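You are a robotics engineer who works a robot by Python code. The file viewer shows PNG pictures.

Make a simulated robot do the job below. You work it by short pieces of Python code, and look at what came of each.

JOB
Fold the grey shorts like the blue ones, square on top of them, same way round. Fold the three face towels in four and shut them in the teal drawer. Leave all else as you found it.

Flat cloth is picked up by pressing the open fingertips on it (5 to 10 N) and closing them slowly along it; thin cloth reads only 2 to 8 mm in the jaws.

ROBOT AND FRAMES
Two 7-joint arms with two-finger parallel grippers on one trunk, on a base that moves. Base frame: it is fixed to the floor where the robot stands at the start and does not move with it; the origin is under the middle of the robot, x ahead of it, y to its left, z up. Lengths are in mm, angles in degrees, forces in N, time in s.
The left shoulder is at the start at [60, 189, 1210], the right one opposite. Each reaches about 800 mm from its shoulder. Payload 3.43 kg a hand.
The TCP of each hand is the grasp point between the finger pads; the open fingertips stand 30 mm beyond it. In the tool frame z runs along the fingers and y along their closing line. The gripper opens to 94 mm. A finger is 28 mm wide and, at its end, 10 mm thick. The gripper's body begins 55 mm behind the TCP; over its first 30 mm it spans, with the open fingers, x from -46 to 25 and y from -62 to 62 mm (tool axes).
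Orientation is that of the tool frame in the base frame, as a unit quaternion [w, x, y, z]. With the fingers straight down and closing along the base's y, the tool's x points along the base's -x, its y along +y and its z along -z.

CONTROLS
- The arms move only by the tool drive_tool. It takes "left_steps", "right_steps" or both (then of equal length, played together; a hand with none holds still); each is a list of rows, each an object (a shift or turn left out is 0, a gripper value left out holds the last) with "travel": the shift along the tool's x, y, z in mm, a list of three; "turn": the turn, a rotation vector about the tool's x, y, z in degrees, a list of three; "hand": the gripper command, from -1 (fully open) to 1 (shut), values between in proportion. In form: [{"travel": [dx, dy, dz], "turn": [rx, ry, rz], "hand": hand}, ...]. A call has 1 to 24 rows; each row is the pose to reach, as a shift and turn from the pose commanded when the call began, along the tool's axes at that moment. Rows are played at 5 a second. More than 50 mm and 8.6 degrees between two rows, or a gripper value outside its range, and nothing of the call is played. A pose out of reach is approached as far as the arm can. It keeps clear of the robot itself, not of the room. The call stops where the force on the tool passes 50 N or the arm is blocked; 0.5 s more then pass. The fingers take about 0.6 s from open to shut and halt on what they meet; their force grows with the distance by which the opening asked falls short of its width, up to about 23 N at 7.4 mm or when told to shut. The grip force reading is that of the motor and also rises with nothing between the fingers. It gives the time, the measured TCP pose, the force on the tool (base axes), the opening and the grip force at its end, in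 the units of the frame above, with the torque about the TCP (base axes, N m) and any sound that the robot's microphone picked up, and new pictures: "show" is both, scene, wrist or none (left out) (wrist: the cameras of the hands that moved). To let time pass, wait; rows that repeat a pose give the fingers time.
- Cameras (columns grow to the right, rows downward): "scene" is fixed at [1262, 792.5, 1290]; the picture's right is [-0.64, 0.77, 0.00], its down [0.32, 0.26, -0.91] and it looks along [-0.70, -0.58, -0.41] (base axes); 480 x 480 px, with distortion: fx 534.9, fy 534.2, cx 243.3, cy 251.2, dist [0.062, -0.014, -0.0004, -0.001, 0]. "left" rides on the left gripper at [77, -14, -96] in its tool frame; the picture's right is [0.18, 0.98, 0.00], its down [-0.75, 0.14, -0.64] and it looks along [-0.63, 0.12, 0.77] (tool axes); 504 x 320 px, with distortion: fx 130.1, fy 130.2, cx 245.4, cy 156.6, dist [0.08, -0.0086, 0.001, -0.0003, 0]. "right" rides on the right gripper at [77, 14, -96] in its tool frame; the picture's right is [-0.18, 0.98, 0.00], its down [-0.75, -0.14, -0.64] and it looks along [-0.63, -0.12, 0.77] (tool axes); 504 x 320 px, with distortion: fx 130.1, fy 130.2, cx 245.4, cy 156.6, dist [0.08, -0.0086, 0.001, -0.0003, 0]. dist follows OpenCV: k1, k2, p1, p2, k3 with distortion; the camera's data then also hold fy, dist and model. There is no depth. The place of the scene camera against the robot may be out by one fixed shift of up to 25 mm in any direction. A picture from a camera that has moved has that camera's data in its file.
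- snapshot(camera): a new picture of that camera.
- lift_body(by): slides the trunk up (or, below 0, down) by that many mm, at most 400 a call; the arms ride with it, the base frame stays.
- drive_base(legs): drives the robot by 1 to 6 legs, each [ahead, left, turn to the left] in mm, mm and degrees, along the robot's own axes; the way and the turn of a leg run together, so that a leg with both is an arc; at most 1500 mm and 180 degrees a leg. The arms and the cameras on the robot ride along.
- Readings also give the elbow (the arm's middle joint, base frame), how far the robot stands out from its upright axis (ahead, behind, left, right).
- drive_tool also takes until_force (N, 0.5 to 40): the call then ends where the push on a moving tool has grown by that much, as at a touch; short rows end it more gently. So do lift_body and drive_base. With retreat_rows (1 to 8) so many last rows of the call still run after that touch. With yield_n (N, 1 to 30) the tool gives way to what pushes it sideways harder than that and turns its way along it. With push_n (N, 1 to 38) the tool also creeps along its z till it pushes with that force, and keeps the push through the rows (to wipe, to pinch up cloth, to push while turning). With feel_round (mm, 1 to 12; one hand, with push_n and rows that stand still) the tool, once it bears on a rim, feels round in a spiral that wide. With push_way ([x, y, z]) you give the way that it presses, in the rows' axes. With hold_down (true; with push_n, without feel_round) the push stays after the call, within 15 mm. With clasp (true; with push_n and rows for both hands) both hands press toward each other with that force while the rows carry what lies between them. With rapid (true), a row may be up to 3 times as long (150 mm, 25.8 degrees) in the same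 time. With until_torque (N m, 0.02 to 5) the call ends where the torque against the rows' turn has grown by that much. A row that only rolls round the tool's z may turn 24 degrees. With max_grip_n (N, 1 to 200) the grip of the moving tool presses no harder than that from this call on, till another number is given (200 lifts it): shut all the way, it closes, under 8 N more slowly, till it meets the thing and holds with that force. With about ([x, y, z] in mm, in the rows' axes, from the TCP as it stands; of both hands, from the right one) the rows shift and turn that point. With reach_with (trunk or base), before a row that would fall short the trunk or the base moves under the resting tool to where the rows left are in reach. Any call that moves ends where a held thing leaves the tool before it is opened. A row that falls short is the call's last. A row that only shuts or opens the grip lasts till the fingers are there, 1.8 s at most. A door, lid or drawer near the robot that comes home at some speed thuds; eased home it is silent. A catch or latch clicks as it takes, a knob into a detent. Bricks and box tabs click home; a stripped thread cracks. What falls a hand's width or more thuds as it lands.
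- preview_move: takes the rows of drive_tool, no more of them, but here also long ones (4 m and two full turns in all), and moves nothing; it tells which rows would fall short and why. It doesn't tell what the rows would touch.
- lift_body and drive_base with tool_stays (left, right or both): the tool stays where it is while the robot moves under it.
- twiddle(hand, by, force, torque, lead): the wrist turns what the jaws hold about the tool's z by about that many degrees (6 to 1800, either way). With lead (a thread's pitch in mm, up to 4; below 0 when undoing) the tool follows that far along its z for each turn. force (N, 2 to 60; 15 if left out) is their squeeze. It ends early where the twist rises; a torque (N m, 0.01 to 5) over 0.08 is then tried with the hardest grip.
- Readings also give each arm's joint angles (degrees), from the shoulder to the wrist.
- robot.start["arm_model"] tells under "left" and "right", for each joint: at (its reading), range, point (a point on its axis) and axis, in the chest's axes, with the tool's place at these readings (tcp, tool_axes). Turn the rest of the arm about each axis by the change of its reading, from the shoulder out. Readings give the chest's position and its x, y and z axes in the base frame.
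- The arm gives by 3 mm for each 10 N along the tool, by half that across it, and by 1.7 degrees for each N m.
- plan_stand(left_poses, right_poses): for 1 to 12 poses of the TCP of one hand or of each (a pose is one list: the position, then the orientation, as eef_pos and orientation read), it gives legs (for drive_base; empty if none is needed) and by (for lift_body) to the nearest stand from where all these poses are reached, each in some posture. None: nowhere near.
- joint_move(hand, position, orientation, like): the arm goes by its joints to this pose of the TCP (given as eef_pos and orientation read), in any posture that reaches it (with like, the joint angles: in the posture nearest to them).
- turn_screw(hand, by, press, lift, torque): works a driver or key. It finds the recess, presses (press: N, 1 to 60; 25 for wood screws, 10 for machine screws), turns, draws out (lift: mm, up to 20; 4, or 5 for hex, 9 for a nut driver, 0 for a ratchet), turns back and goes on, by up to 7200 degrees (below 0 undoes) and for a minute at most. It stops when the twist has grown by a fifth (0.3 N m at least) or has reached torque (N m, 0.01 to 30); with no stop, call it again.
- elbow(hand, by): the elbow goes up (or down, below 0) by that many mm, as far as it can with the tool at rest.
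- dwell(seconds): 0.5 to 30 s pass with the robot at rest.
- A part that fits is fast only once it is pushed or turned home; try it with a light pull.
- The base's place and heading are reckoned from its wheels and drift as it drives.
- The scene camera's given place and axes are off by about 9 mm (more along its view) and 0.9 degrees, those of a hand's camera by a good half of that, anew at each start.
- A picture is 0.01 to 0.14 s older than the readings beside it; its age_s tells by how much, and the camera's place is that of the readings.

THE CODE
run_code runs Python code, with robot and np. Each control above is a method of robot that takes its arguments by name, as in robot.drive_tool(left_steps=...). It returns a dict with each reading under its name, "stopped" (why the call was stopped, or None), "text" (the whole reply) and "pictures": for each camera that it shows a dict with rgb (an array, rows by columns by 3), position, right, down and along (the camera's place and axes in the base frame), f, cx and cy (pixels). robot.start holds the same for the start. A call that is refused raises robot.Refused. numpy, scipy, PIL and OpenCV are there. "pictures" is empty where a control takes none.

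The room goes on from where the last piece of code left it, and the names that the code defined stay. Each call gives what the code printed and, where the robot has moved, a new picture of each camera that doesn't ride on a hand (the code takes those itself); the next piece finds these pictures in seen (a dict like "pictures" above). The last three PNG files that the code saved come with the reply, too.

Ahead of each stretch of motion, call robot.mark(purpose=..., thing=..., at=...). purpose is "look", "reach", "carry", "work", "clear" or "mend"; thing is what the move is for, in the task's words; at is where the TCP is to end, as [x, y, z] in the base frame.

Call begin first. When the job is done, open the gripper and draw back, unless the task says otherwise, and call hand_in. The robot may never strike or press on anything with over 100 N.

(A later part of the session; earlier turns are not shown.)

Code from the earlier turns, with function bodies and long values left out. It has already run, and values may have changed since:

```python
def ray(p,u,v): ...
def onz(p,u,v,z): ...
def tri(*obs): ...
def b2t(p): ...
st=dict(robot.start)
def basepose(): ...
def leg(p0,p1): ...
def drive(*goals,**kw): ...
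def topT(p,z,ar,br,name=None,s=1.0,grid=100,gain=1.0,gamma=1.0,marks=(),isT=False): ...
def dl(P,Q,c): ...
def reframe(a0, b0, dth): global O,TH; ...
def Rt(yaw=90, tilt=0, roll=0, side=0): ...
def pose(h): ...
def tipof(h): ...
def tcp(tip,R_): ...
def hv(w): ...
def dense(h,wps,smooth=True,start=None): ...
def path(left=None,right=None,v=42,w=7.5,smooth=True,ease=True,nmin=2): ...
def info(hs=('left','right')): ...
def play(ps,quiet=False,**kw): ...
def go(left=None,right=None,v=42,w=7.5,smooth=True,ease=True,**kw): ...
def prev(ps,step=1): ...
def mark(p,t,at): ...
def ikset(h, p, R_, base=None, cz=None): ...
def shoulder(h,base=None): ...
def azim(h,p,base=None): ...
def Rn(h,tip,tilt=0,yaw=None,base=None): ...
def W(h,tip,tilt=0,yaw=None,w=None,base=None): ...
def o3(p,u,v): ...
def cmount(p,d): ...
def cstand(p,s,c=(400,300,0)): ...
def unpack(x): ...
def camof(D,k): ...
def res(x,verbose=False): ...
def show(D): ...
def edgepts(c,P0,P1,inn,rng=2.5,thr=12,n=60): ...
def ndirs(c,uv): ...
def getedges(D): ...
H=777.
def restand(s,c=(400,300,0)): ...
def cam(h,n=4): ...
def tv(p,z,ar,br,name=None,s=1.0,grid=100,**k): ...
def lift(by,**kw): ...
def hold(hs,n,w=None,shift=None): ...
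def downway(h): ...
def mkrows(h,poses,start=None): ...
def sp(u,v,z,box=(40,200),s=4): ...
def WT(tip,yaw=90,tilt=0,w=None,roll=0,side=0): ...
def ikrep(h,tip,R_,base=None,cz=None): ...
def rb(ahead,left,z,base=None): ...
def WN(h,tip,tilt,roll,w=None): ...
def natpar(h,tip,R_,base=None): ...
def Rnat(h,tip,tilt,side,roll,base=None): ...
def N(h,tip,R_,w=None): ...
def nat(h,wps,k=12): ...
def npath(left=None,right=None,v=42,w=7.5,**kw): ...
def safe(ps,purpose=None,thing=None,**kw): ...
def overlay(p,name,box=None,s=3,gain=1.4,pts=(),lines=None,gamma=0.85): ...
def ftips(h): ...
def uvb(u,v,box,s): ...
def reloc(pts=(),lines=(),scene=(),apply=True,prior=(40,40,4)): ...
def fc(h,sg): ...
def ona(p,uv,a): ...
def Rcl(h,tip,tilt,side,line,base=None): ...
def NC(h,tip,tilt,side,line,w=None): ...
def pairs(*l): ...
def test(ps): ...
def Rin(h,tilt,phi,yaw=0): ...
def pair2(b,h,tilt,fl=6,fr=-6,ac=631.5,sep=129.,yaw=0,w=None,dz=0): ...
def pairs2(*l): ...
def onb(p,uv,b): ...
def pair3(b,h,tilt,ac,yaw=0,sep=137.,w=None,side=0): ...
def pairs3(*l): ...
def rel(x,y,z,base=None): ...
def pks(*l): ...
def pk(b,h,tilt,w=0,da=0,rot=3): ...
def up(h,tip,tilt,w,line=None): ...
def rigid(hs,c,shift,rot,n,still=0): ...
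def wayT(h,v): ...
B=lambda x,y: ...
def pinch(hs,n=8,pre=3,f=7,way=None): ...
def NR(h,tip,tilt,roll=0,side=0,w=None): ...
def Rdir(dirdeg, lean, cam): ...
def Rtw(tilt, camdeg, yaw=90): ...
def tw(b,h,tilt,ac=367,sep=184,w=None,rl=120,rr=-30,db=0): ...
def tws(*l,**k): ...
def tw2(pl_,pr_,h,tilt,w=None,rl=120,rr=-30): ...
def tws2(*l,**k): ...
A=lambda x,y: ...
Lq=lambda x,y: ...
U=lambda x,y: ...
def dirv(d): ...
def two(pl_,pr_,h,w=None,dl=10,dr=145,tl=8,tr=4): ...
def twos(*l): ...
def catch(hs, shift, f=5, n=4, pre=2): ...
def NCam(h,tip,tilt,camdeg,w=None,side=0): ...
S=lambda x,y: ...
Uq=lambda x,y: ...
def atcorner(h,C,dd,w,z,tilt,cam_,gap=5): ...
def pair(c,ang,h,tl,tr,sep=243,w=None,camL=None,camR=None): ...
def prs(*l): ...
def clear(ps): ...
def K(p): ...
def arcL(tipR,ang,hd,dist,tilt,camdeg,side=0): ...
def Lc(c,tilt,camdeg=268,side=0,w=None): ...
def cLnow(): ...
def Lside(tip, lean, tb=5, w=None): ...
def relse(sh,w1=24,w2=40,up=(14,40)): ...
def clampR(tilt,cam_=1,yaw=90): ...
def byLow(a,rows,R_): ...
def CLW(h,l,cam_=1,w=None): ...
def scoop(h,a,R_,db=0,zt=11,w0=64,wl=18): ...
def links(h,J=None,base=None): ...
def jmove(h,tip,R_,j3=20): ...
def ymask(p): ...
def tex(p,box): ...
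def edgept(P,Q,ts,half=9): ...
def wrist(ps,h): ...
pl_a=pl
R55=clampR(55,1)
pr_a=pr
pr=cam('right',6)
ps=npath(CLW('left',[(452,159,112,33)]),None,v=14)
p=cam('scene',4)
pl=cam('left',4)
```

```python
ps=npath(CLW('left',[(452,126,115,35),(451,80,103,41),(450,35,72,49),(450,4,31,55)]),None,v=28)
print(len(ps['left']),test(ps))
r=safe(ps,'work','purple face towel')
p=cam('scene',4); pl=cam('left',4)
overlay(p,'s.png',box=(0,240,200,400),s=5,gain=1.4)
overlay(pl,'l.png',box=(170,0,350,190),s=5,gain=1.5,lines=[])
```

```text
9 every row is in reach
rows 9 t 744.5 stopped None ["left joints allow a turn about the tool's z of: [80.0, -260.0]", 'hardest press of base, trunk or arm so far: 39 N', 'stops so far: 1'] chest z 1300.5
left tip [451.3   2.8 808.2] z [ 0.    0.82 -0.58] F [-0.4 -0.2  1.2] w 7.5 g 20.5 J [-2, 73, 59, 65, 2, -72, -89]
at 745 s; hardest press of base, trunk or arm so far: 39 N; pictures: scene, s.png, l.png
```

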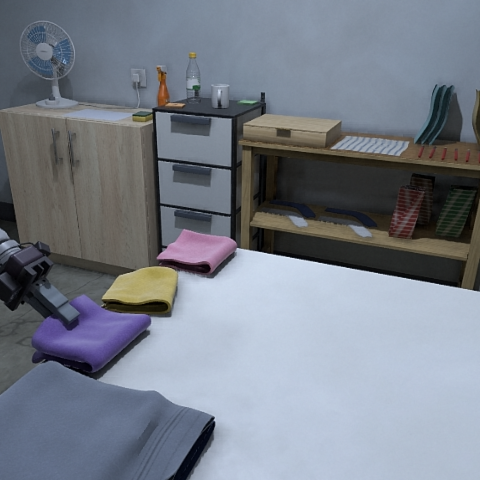

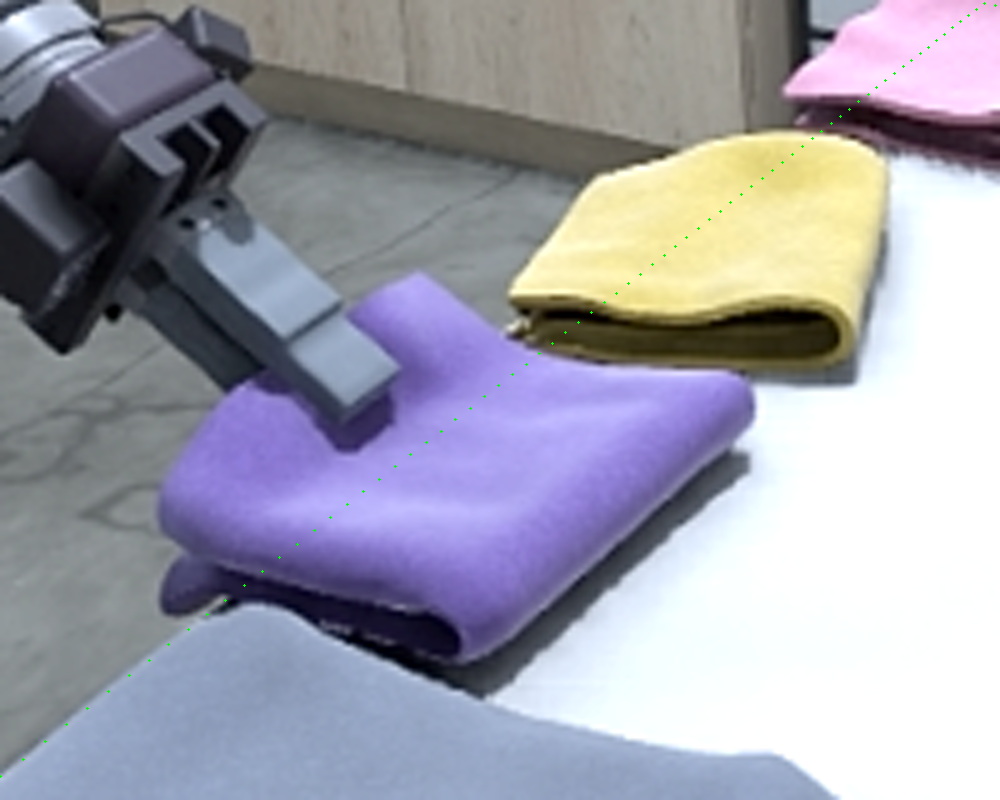

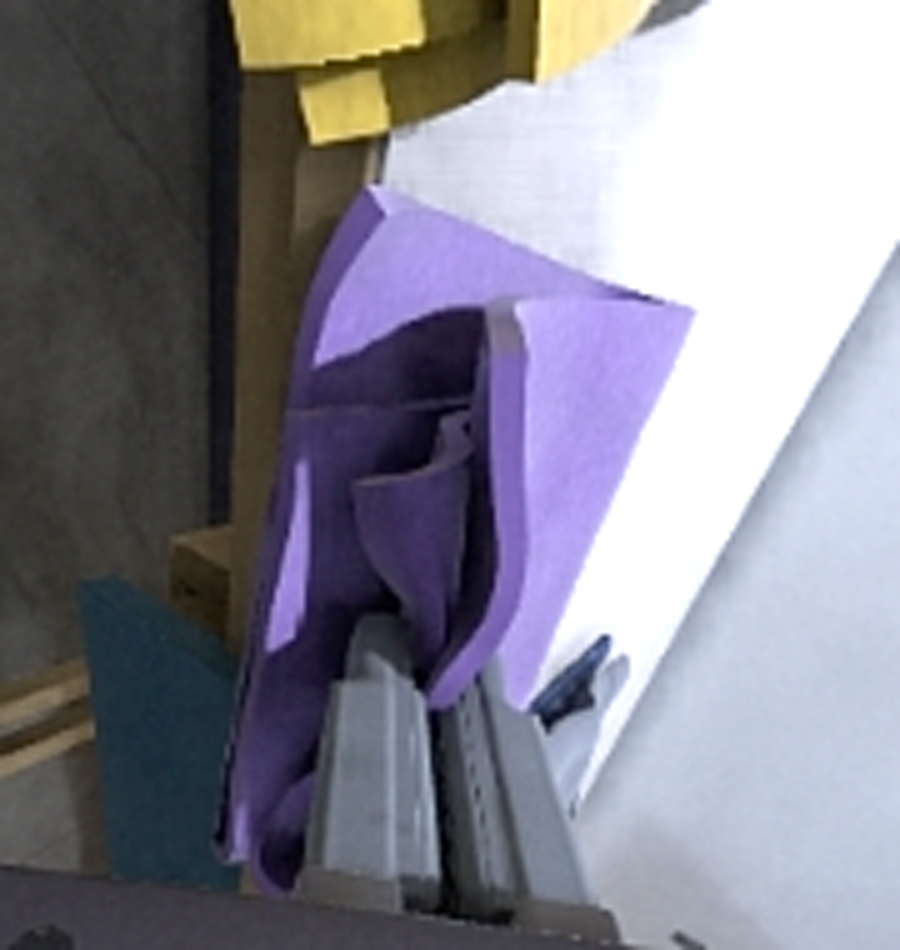

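```python
bs=(0,240,200,400)
for uv,z in [((752,410),H+22),((470,640),H+12),((610,530),H+20)]: print(onz(p,*uvb(*uv,bs,5),z).round())
ps={'left':byLow(451,[(-1,28,24),(-14,30,30),(-32,29,40),(-50,18,54),(-54,-4,68),(-48,-20,76)],R55)}
r=safe(ps,'reach','purple face towel')
p=cam('scene',4); pl=cam('left',4)
overlay(p,'s.png',box=(0,240,200,400),s=5,gain=1.4)
overlay(pl,'l.png',box=(170,0,350,190),s=5,gain=1.5,lines=[],pts=[np.array([452,b,z]) for b,z in[(0,H+5),(-25,H+5),(-25,H-15)]])
tv(p,H+20,(340,580),(-70,200),'t.png',s=3,grid=50,gain=1.3)
```

```text
[390. 110. 799.]
[519.  92. 789.]
[465. 104. 797.]
rows 6 t 746.2 stopped None ["left joints allow a turn about the tool's z of: [80.0, -260.0]", 'hardest press of base, trunk or arm so far: 39 N', 'stops so far: 1'] chest z 1300.5
left tip [450.3 -26.2 788.6] z [-0.    0.82 -0.58] F [-0.2 -0.4  1.2] w 75.6 g 0.1 J [-3, 79, 61, 62, 3, -76, -89]
at 746 s; hardest press of base, trunk or arm so far: 39 N; pictures: scene, s.png, l.png, t.png
```

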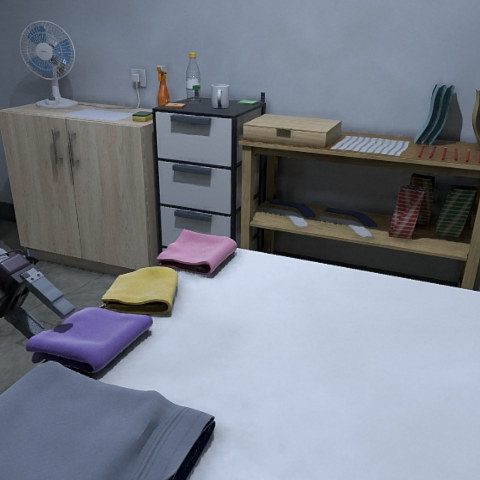

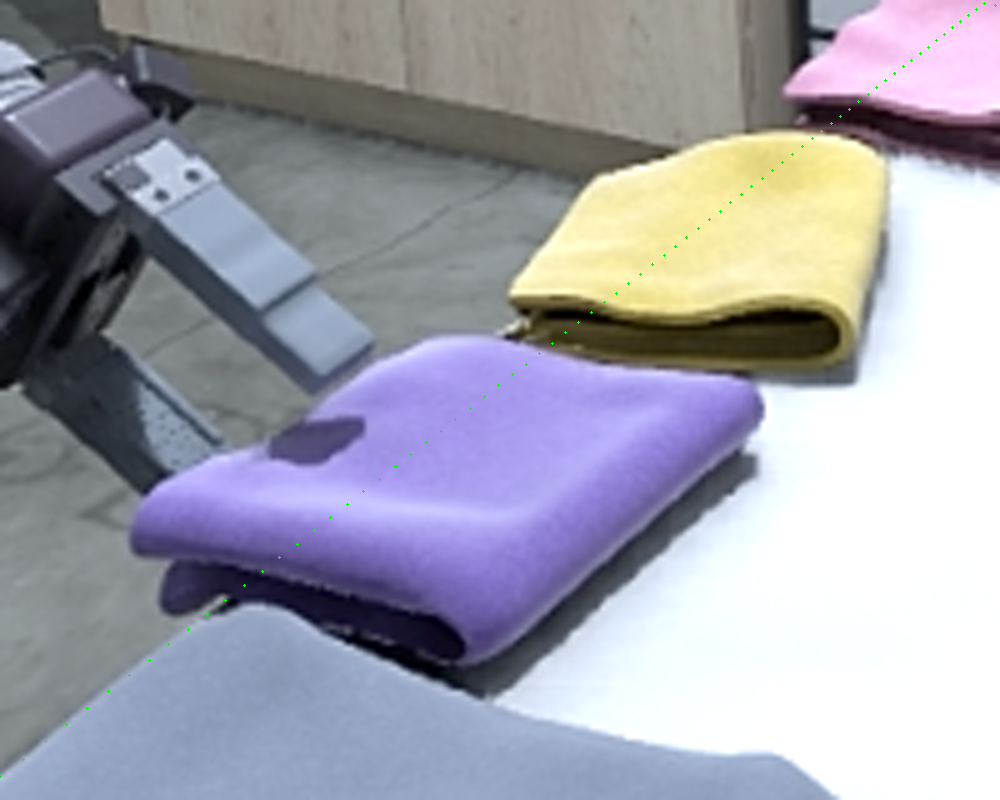

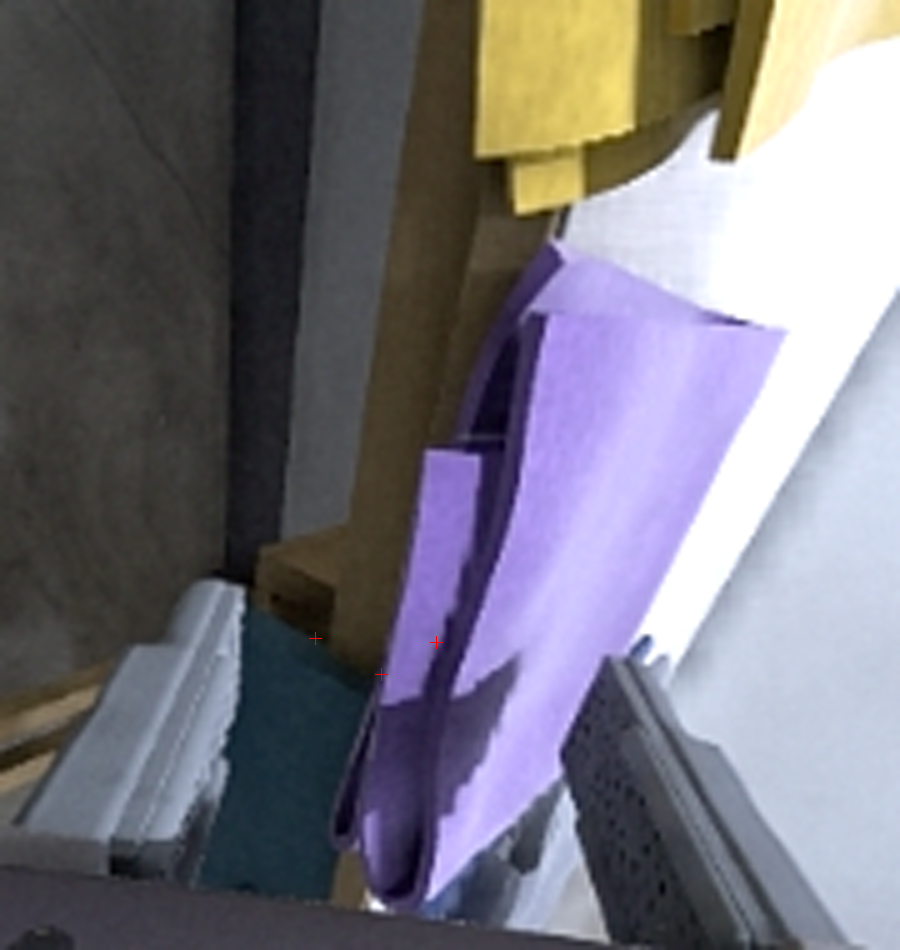

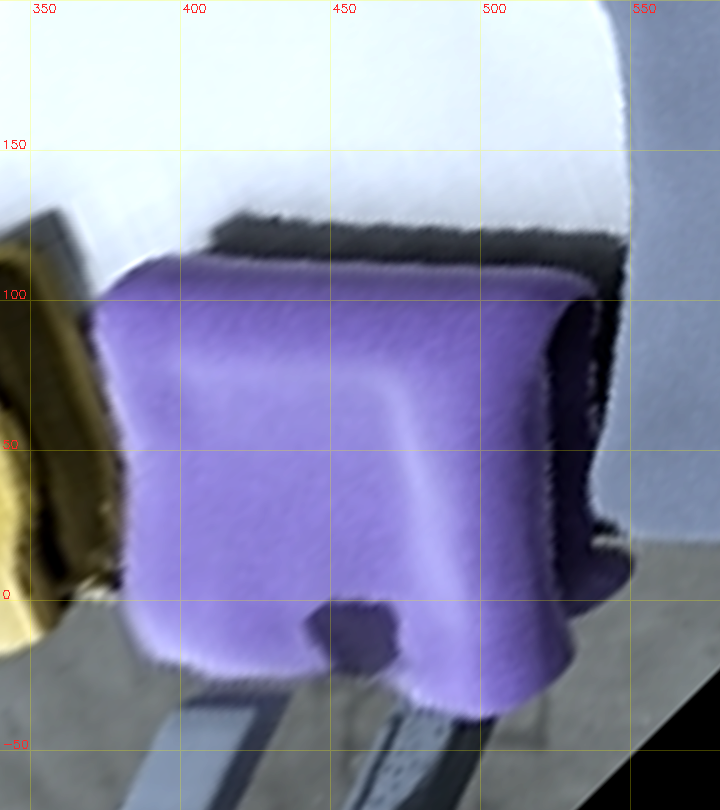

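```python
bs=(0,240,200,400); bl=(170,0,350,190)
print('low',tri((p,)+uvb(165,605,bs,5),(pl,)+uvb(340,842,bl,5)))
print('top',tri((p,)+uvb(135,545,bs,5),(pl,)+uvb(395,902,bl,5)))
for uv,z in [((553,243),H+8),((430,450),H+14),((540,313),H+22),((380,705),H+3),((380,705),H+12)]: print(uv,onz(pl,*uvb(*uv,bl,5),z).round())
# drawer handle from the pictures so far
overlay(pl_a,'l.png',box=(110,95,290,175),s=6,gain=1.6,lines=[])
overlay(pr_a,'r.png',box=(280,60,350,180),s=8,gain=1.4,lines=[])
```

```text
low (array([523.3, -15.4, 774.7]), [2.2, 2.2])
top (array([529. , -17.8, 799.5]), [2.0, 2.0])
(553, 243) [375.  -4. 785.]
(430, 450) [401. -42. 791.]
(540, 313) [382. -33. 799.]
(380, 705) [465. -18. 780.]
(380, 705) [452. -35. 789.]
at 746 s; hardest press of base, trunk or arm so far: 39 N; pictures: l.png, r.png
```

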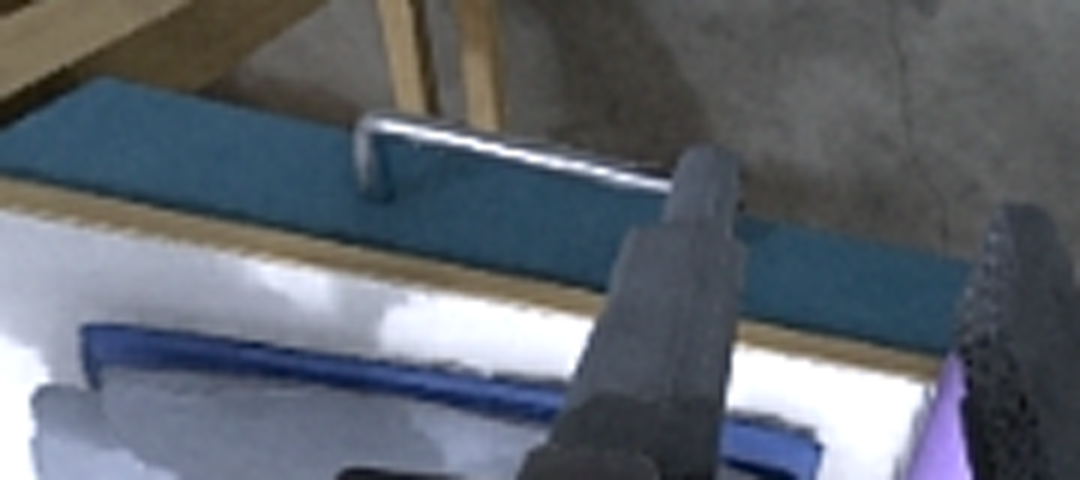

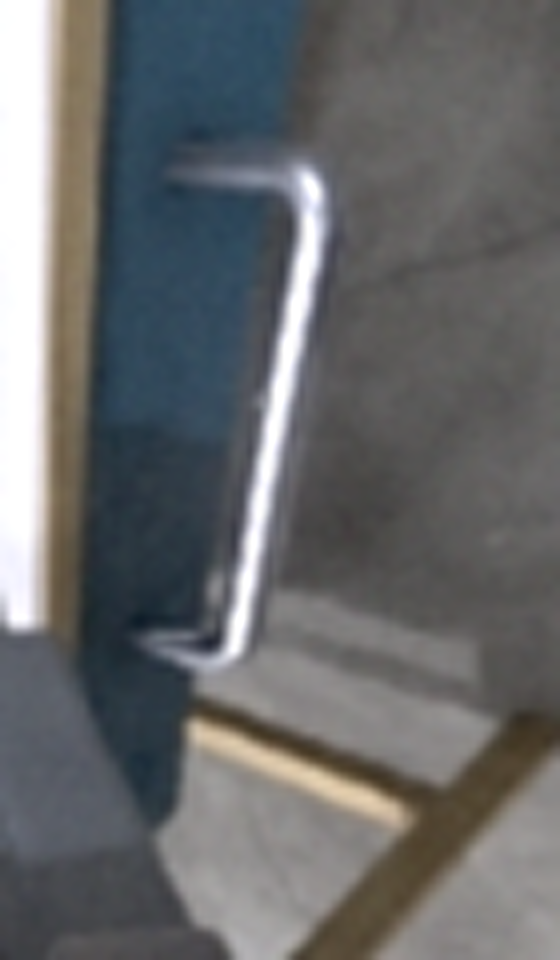

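```python
b1=(110,95,290,175); b2=(280,60,350,180)
print('post R',tri((pl_a,)+uvb(378,195,b1,6),(pr_a,)+uvb(168,165,b2,8)))
print('bend R',tri((pl_a,)+uvb(360,120,b1,6),(pr_a,)+uvb(318,163,b2,8)))
for z in (700,710,720): print(z,'bend L',onz(pr_a,*uvb(238,657,b2,8),z).round(),'post L',onz(pr_a,*uvb(135,638,b2,8),z).round(),'bend R',onz(pr_a,*uvb(318,163,b2,8),z).round(),'postR',onz(pr_a,*uvb(168,165,b2,8),z).round(), 'bar(left cam)',onz(pl_a,*uvb(660,188,b1,6),z).round())
def onb(p,uv,b):
    o,d=ray(p,*uv); return (o+d*(b-o[1])/d[1]).round(0)
for b in (0,8,16): print(b,'bottom right',onb(pl_a,uvb(100,75,b1,6),b),'bottom left',onb(pl,uvb(235,600,bl,5),b),onb(pr_a,uvb(178,800,b2,8),b),'top',onb(pr_a,uvb(95,300,b2,8),b))
print(pl_a['position'].round(),pr_a['position'].round())
print([l for l in r['text'].split('\n') if 'stands' in l])
```

```text
post R (array([762. ,  12.7, 716.5]), [0.3, 0.3])
bend R (array([763.2, -21.4, 715.5]), [0.6, 0.6])
700 bend L [613. -18. 700.] post L [605.  18. 700.] bend R [758. -15. 700.] postR [756.  23. 700.] bar(left cam) [649. -10. 700.]
710 bend L [621. -23. 710.] post L [614.  12. 710.] bend R [761. -19. 710.] postR [760.  17. 710.] bar(left cam) [647. -16. 710.]
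720 bend L [630. -28. 720.] post L [623.   6. 720.] bend R [765. -24. 720.] postR [763.  11. 720.] bar(left cam) [646. -23. 720.]
0 bottom right [873.   0. 692.] bottom left [470.   0. 712.] [523.   0. 689.] top [750.   0. 761.]
8 bottom right [883.   8. 680.] bottom left [476.   8. 705.] [505.   8. 674.] top [745.   8. 750.]
16 bottom right [894.  16. 667.] bottom left [481.  16. 697.] [487.  16. 658.] top [739.  16. 738.]
[ 606. -201. 1006.] [ 857. -148.  977.]
['stands out: [450.0, 250.0, 290.0, 260.0]']
at 746 s; hardest press of base, trunk or arm so far: 39 N; pictures: none, as the robot has not moved
```

```python
ps=scoop('left',452,R55,db=1,zt=16,w0=76,wl=26)
r=safe(ps,'reach','purple face towel')
p=cam('scene',4); pl=cam('left',4)
overlay(p,'s.png',box=(0,240,200,400),s=5,gain=1.4)
overlay(pl,'l.png',box=(170,0,350,190),s=5,gain=1.7,lines=[])
print(b2t([0,0,0]))
```

```text
rows 6 t 748.5 stopped None ["left joints allow a turn about the tool's z of: [80.0, -260.0]", 'hardest press of base, trunk or arm so far: 39 N', 'stops so far: 1'] chest z 1300.5
left tip [ 4.530e+02 -1.000e-01  7.925e+02] z [ 0.01  0.82 -0.57] F [-1.1 -0.1  1.8] w 16.4 g 21.3 J [-3, 78, 58, 61, 2, -73, -89]
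[-424.4402249   141.05696395    0.        ]
at 748 s; hardest press of base, trunk or arm so far: 39 N; pictures: scene, s.png, l.png
```

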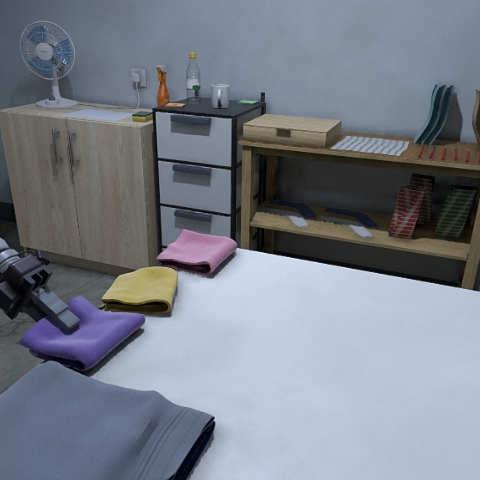

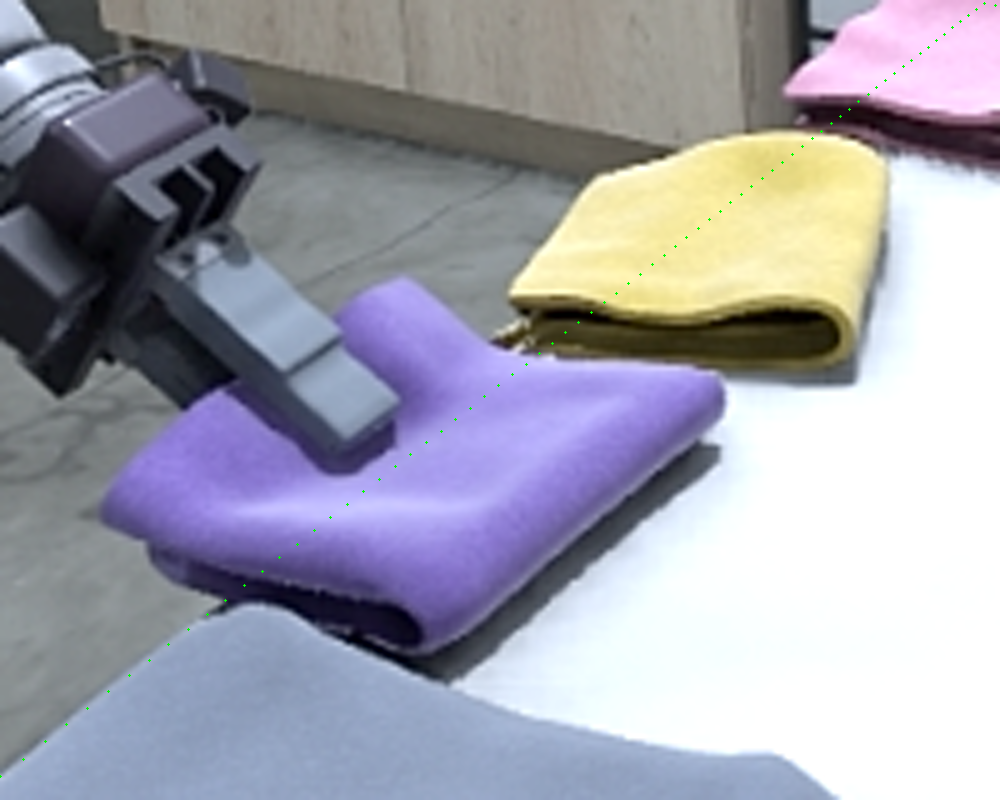

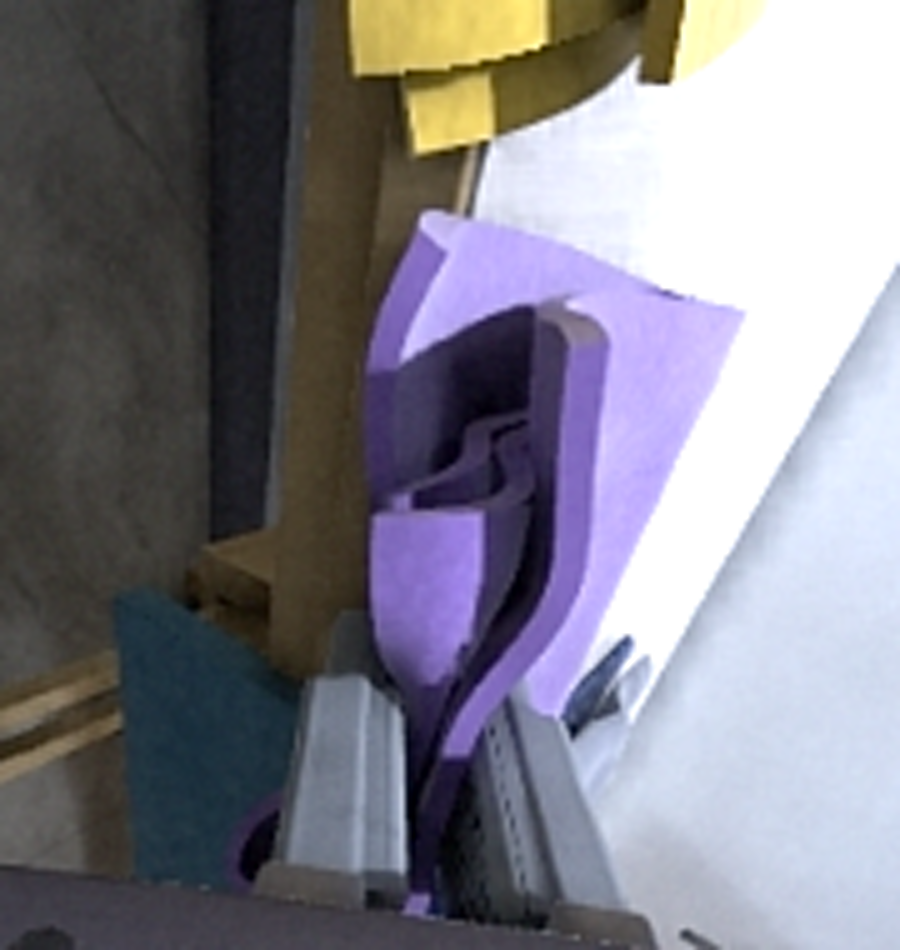

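```python
ps=npath(CLW('left',[(452,2,70,52),(452,0,165,42)]),None,v=36)
r=safe(ps,'carry','purple face towel')
p=cam('scene',2); pl=cam('left',2)
overlay(p,'s.png',box=(0,160,200,400),s=4,gain=1.4)
overlay(pl,'l.png',box=(130,0,350,190),s=4,gain=1.7,lines=[])
```

```text
rows 6 t 750.2 stopped None ["left joints allow a turn about the tool's z of: [80.0, -260.0]", 'hardest press of base, trunk or arm so far: 39 N', 'stops so far: 1'] chest z 1300.5
left tip [ 4.522e+02 -3.000e-01  9.419e+02] z [-0.01  0.67 -0.74] F [ 0.3 -0.5 -0.1] w 16.4 g 20.9 J [-3, 34, 59, 98, 3, -54, -90]
at 751 s; hardest press of base, trunk or arm so far: 39 N; pictures: scene, s.png, l.png
```

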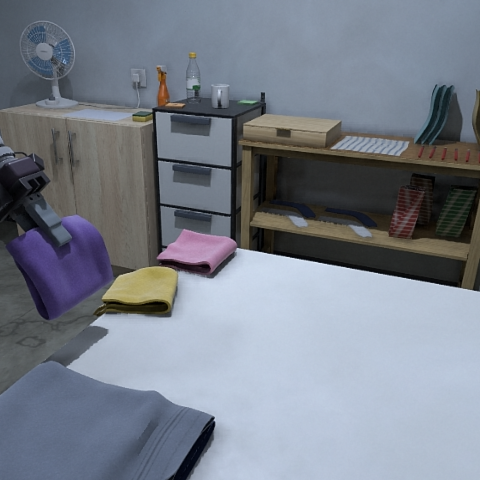

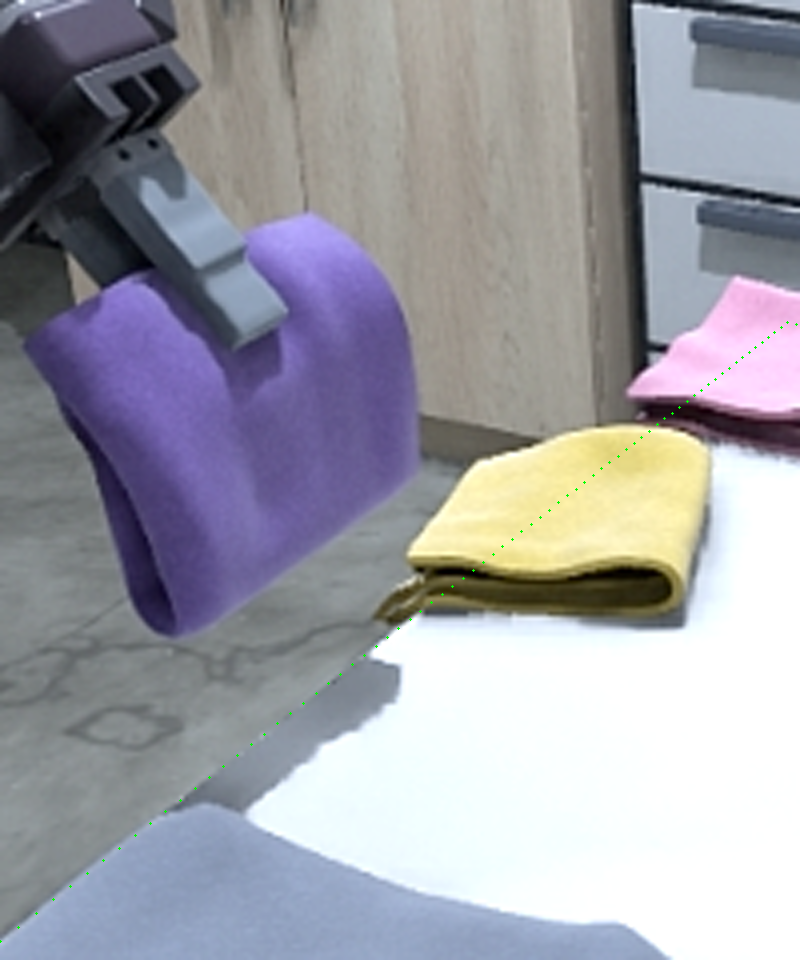

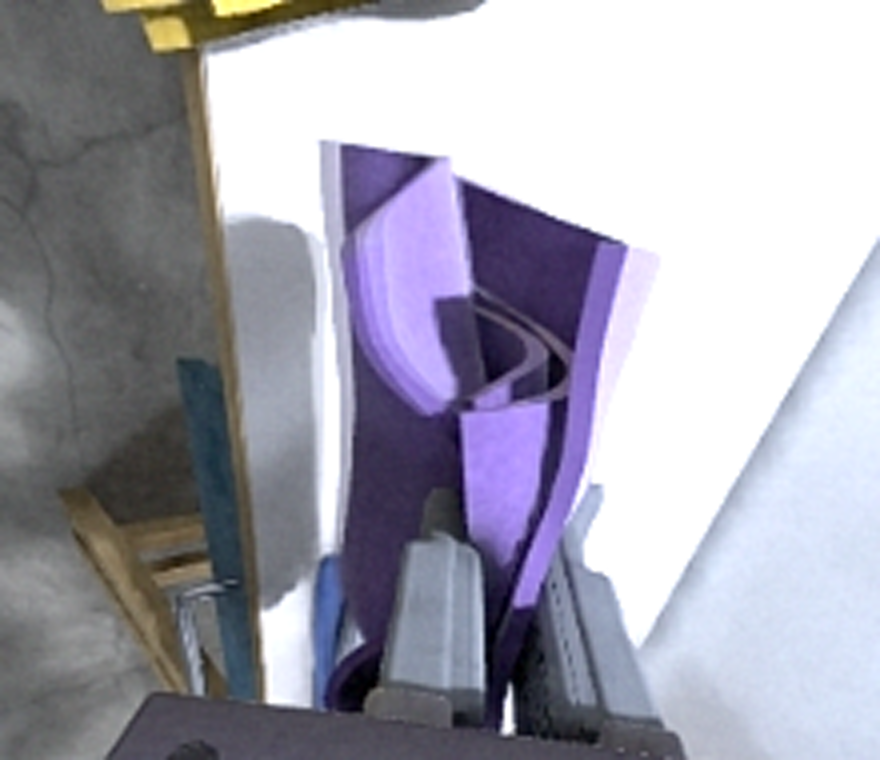

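```python
mark('reach','teal drawer',(682,-236,830))
r=drive((540,-640,90))
if not r['stopped']: lift(-110)
info()
p=cam('scene',2); pl=cam('left',4); pr=cam('right',4)
overlay(pl,'l.png',s=2.5,gain=1.3)
overlay(pr,'r.png',s=2.5,gain=1.3,pts=[(624,-23,715),(763,-23,715)])
```

```text
legs [[-191.1   90.4    0. ]] stopped None base [ 540.8 -637.8   90.3]
lift -110 None chest z 1195.9
left tip [ 361.2 -190.6  832.5] z [-0.01  0.67 -0.75] F [-0.3 -0.2  0.5] w 16.4 g 21.4 J [-3, 34, 60, 96, 3, -53, -90]
right tip [ 680.6 -235.3  802.6] z [-0.08  0.76 -0.65] F [-1.7 -0.9  0.6] w 49.7 g 0.0 J [-11, 46, 66, 93, 4, -75, -83]
at 755 s; hardest press of base, trunk or arm so far: 39 N; pictures: scene, l.png, r.png
```

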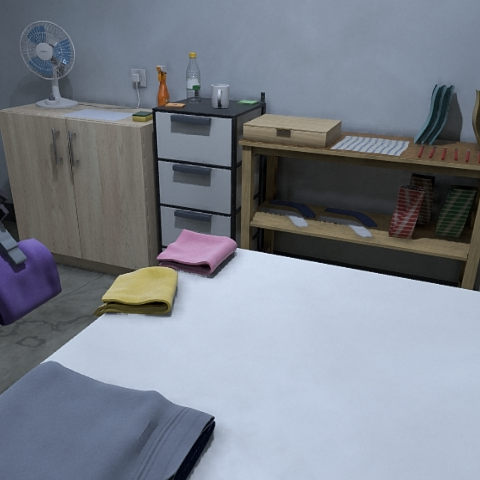

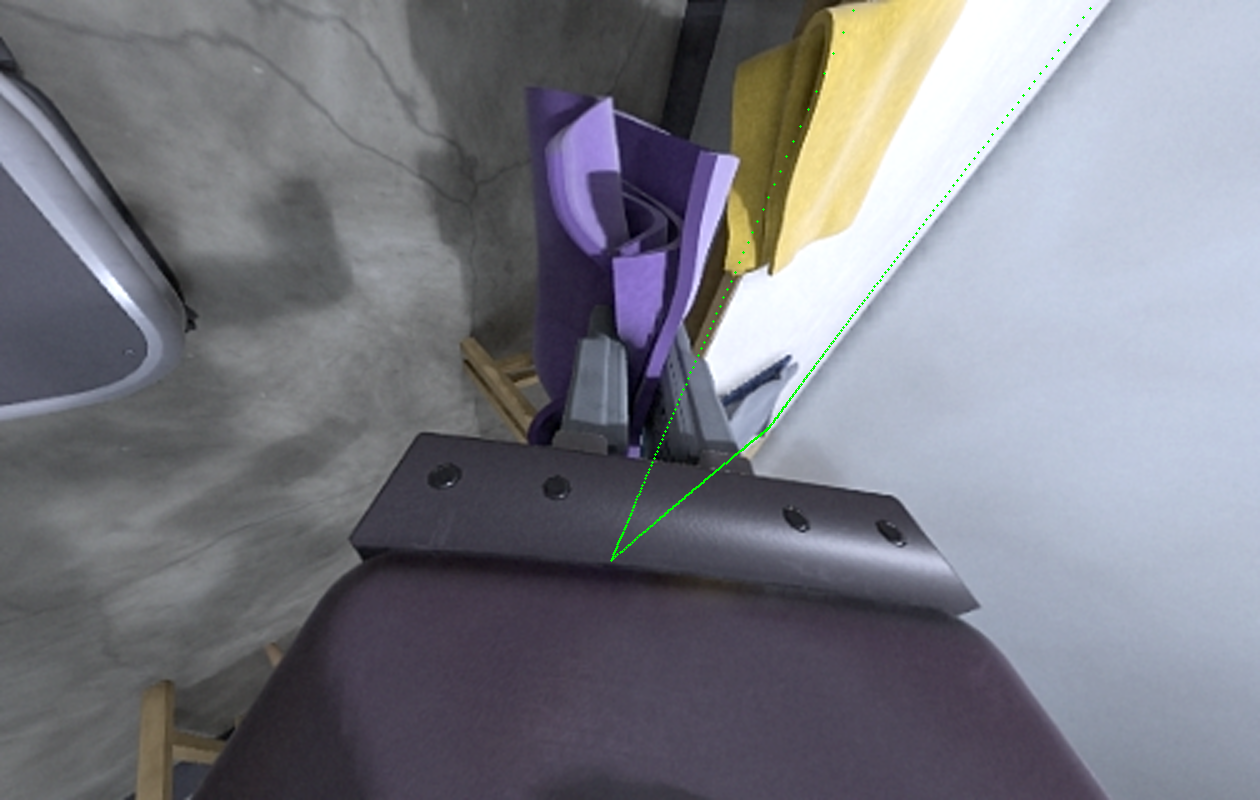

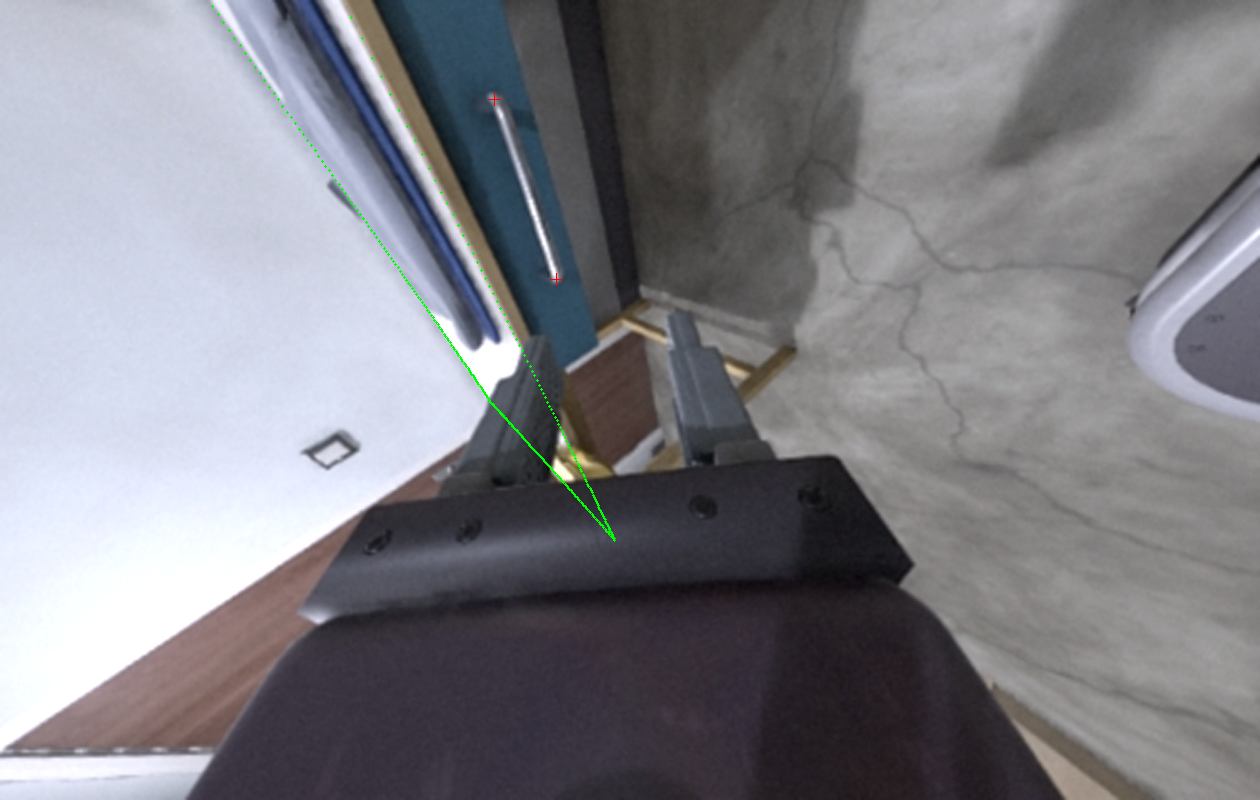

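```python
pr_b=pr
R50=clampR(50,-1); zd=R50.apply([0,0,1]); BAR=np.array([700,-23,715.])
ps=npath(None,[N('right',BAR-zd*75+[0,-15,0],R50,36),N('right',BAR-zd*24,R50,32)])
print(len(ps['right']),test(ps))
r=safe(ps,'reach','teal drawer')
pr=cam('right',4)
overlay(pr,'r.png',box=(130,0,380,200),s=4,gain=1.5,pts=[(624,-23,715),(763,-23,715),BAR,(624,12,715),(763,12,715)])
```

```text
6 every row is in reach
rows 6 t 756.6 stopped None ["right joints allow a turn about the tool's z of: [260.0, -80.0]", 'hardest press of base, trunk or arm so far: 39 N', 'stops so far: 1'] chest z 1195.7
right tip [700.5 -41.6 730.2] z [-0.    0.77 -0.64] F [-1.9 -1.4  0.9] w 31.7 g 0.0 J [-5, 73, 41, 58, 6, -43, -91]
at 757 s; hardest press of base, trunk or arm so far: 39 N; pictures: scene, r.png
```

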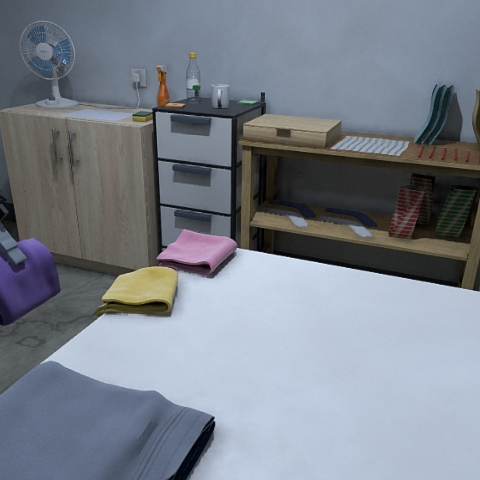

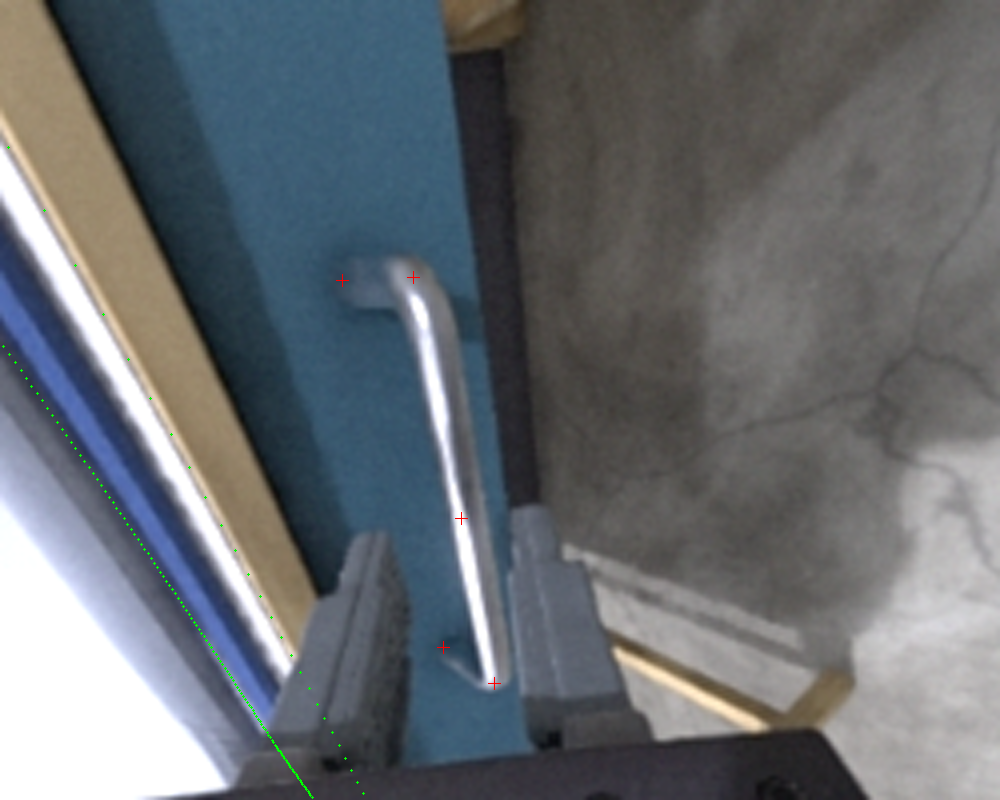

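```python
BAR=np.array([700,-24,713.7]); tg=BAR+zd*14
ps={'right':[(tcp(BAR-zd*4,R50),R50,hv(32)),(tcp(tg,R50),R50,hv(30)),(tcp(tg,R50),R50,1.0)]}
r=safe(ps,'reach','teal drawer')
if not r['stopped'] and st['right_gripper_width']>6:
    ps={'right':[(tcp(tg+[0,-d,0],R50),R50,1.0) for d in (8,20,35)]}
    r=safe(ps,'work','teal drawer',until_force=25)
pr=cam('right',4)
overlay(pr,'r.png',box=(80,0,380,200),s=4,gain=1.5,lines=[])
```

```text
rows 3 t 757.9 stopped None ["right joints allow a turn about the tool's z of: [260.0, -80.0]", 'hardest press of base, trunk or arm so far: 39 N', 'stops so far: 1'] chest z 1195.7
right tip [698.8 -13.5 703.9] z [ 0.    0.76 -0.65] F [-2.4 -1.7  0.5] w 11.8 g 22.9 J [-5, 83, 34, 48, 7, -35, -92]
rows 3 t 759.7 stopped None ["right joints allow a turn about the tool's z of: [260.0, -80.0]", 'hardest press of base, trunk or arm so far: 39 N', 'stops so far: 1'] chest z 1196.0
right tip [699.1 -47.2 704.1] z [-0.    0.77 -0.64] F [-5.5  0.9  0.6] w 11.8 g 23.4 J [-5, 79, 40, 54, 6, -43, -91]
at 760 s; hardest press of base, trunk or arm so far: 39 N; pictures: scene, r.png
```

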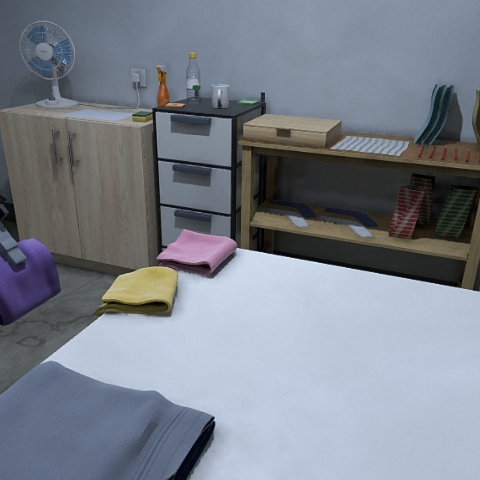

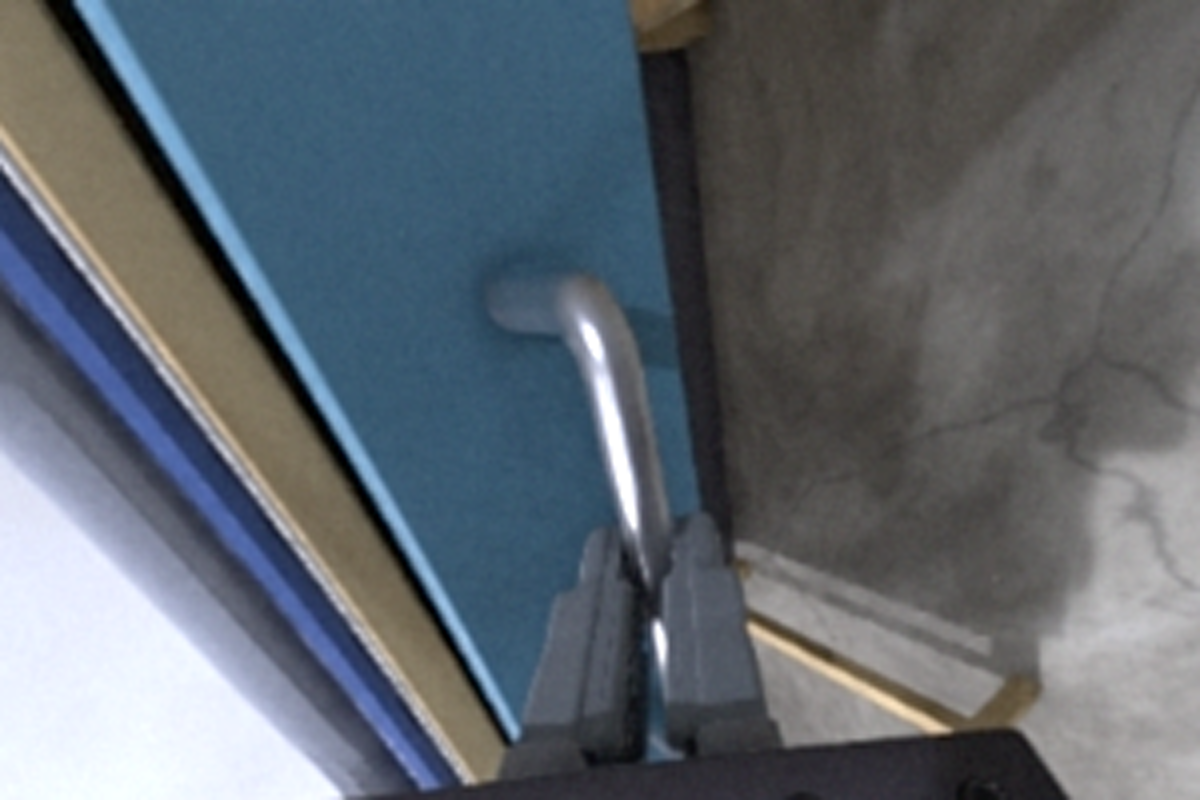

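```python
p0,R0=pose('right')
ps={'right':[(p0+[0,-d,0],R0,1.0) for d in (15,40,68,96,124,150,166)]}
r=safe(ps,'work','teal drawer',yield_n=5)
pr=cam('right',4); pl=cam('left',2)
overlay(pr,'r.png',s=2.5,gain=1.5)
overlay(pl,'l.png',s=2,gain=1.3,lines=[])
```

```text
rows 7 t 761.6 stopped None ["right joints allow a turn about the tool's z of: [260.0, -80.0]", 'hardest press of base, trunk or arm so far: 39 N', 'stops so far: 1'] chest z 1196.1
right tip [ 701.4 -212.9  705.1] z [ 0.    0.77 -0.64] F [3.8 1.  0.4] w 11.8 g 22.9 J [-9, 70, 60, 70, 8, -71, -87]
at 762 s; hardest press of base, trunk or arm so far: 39 N; pictures: scene, r.png, l.png
```

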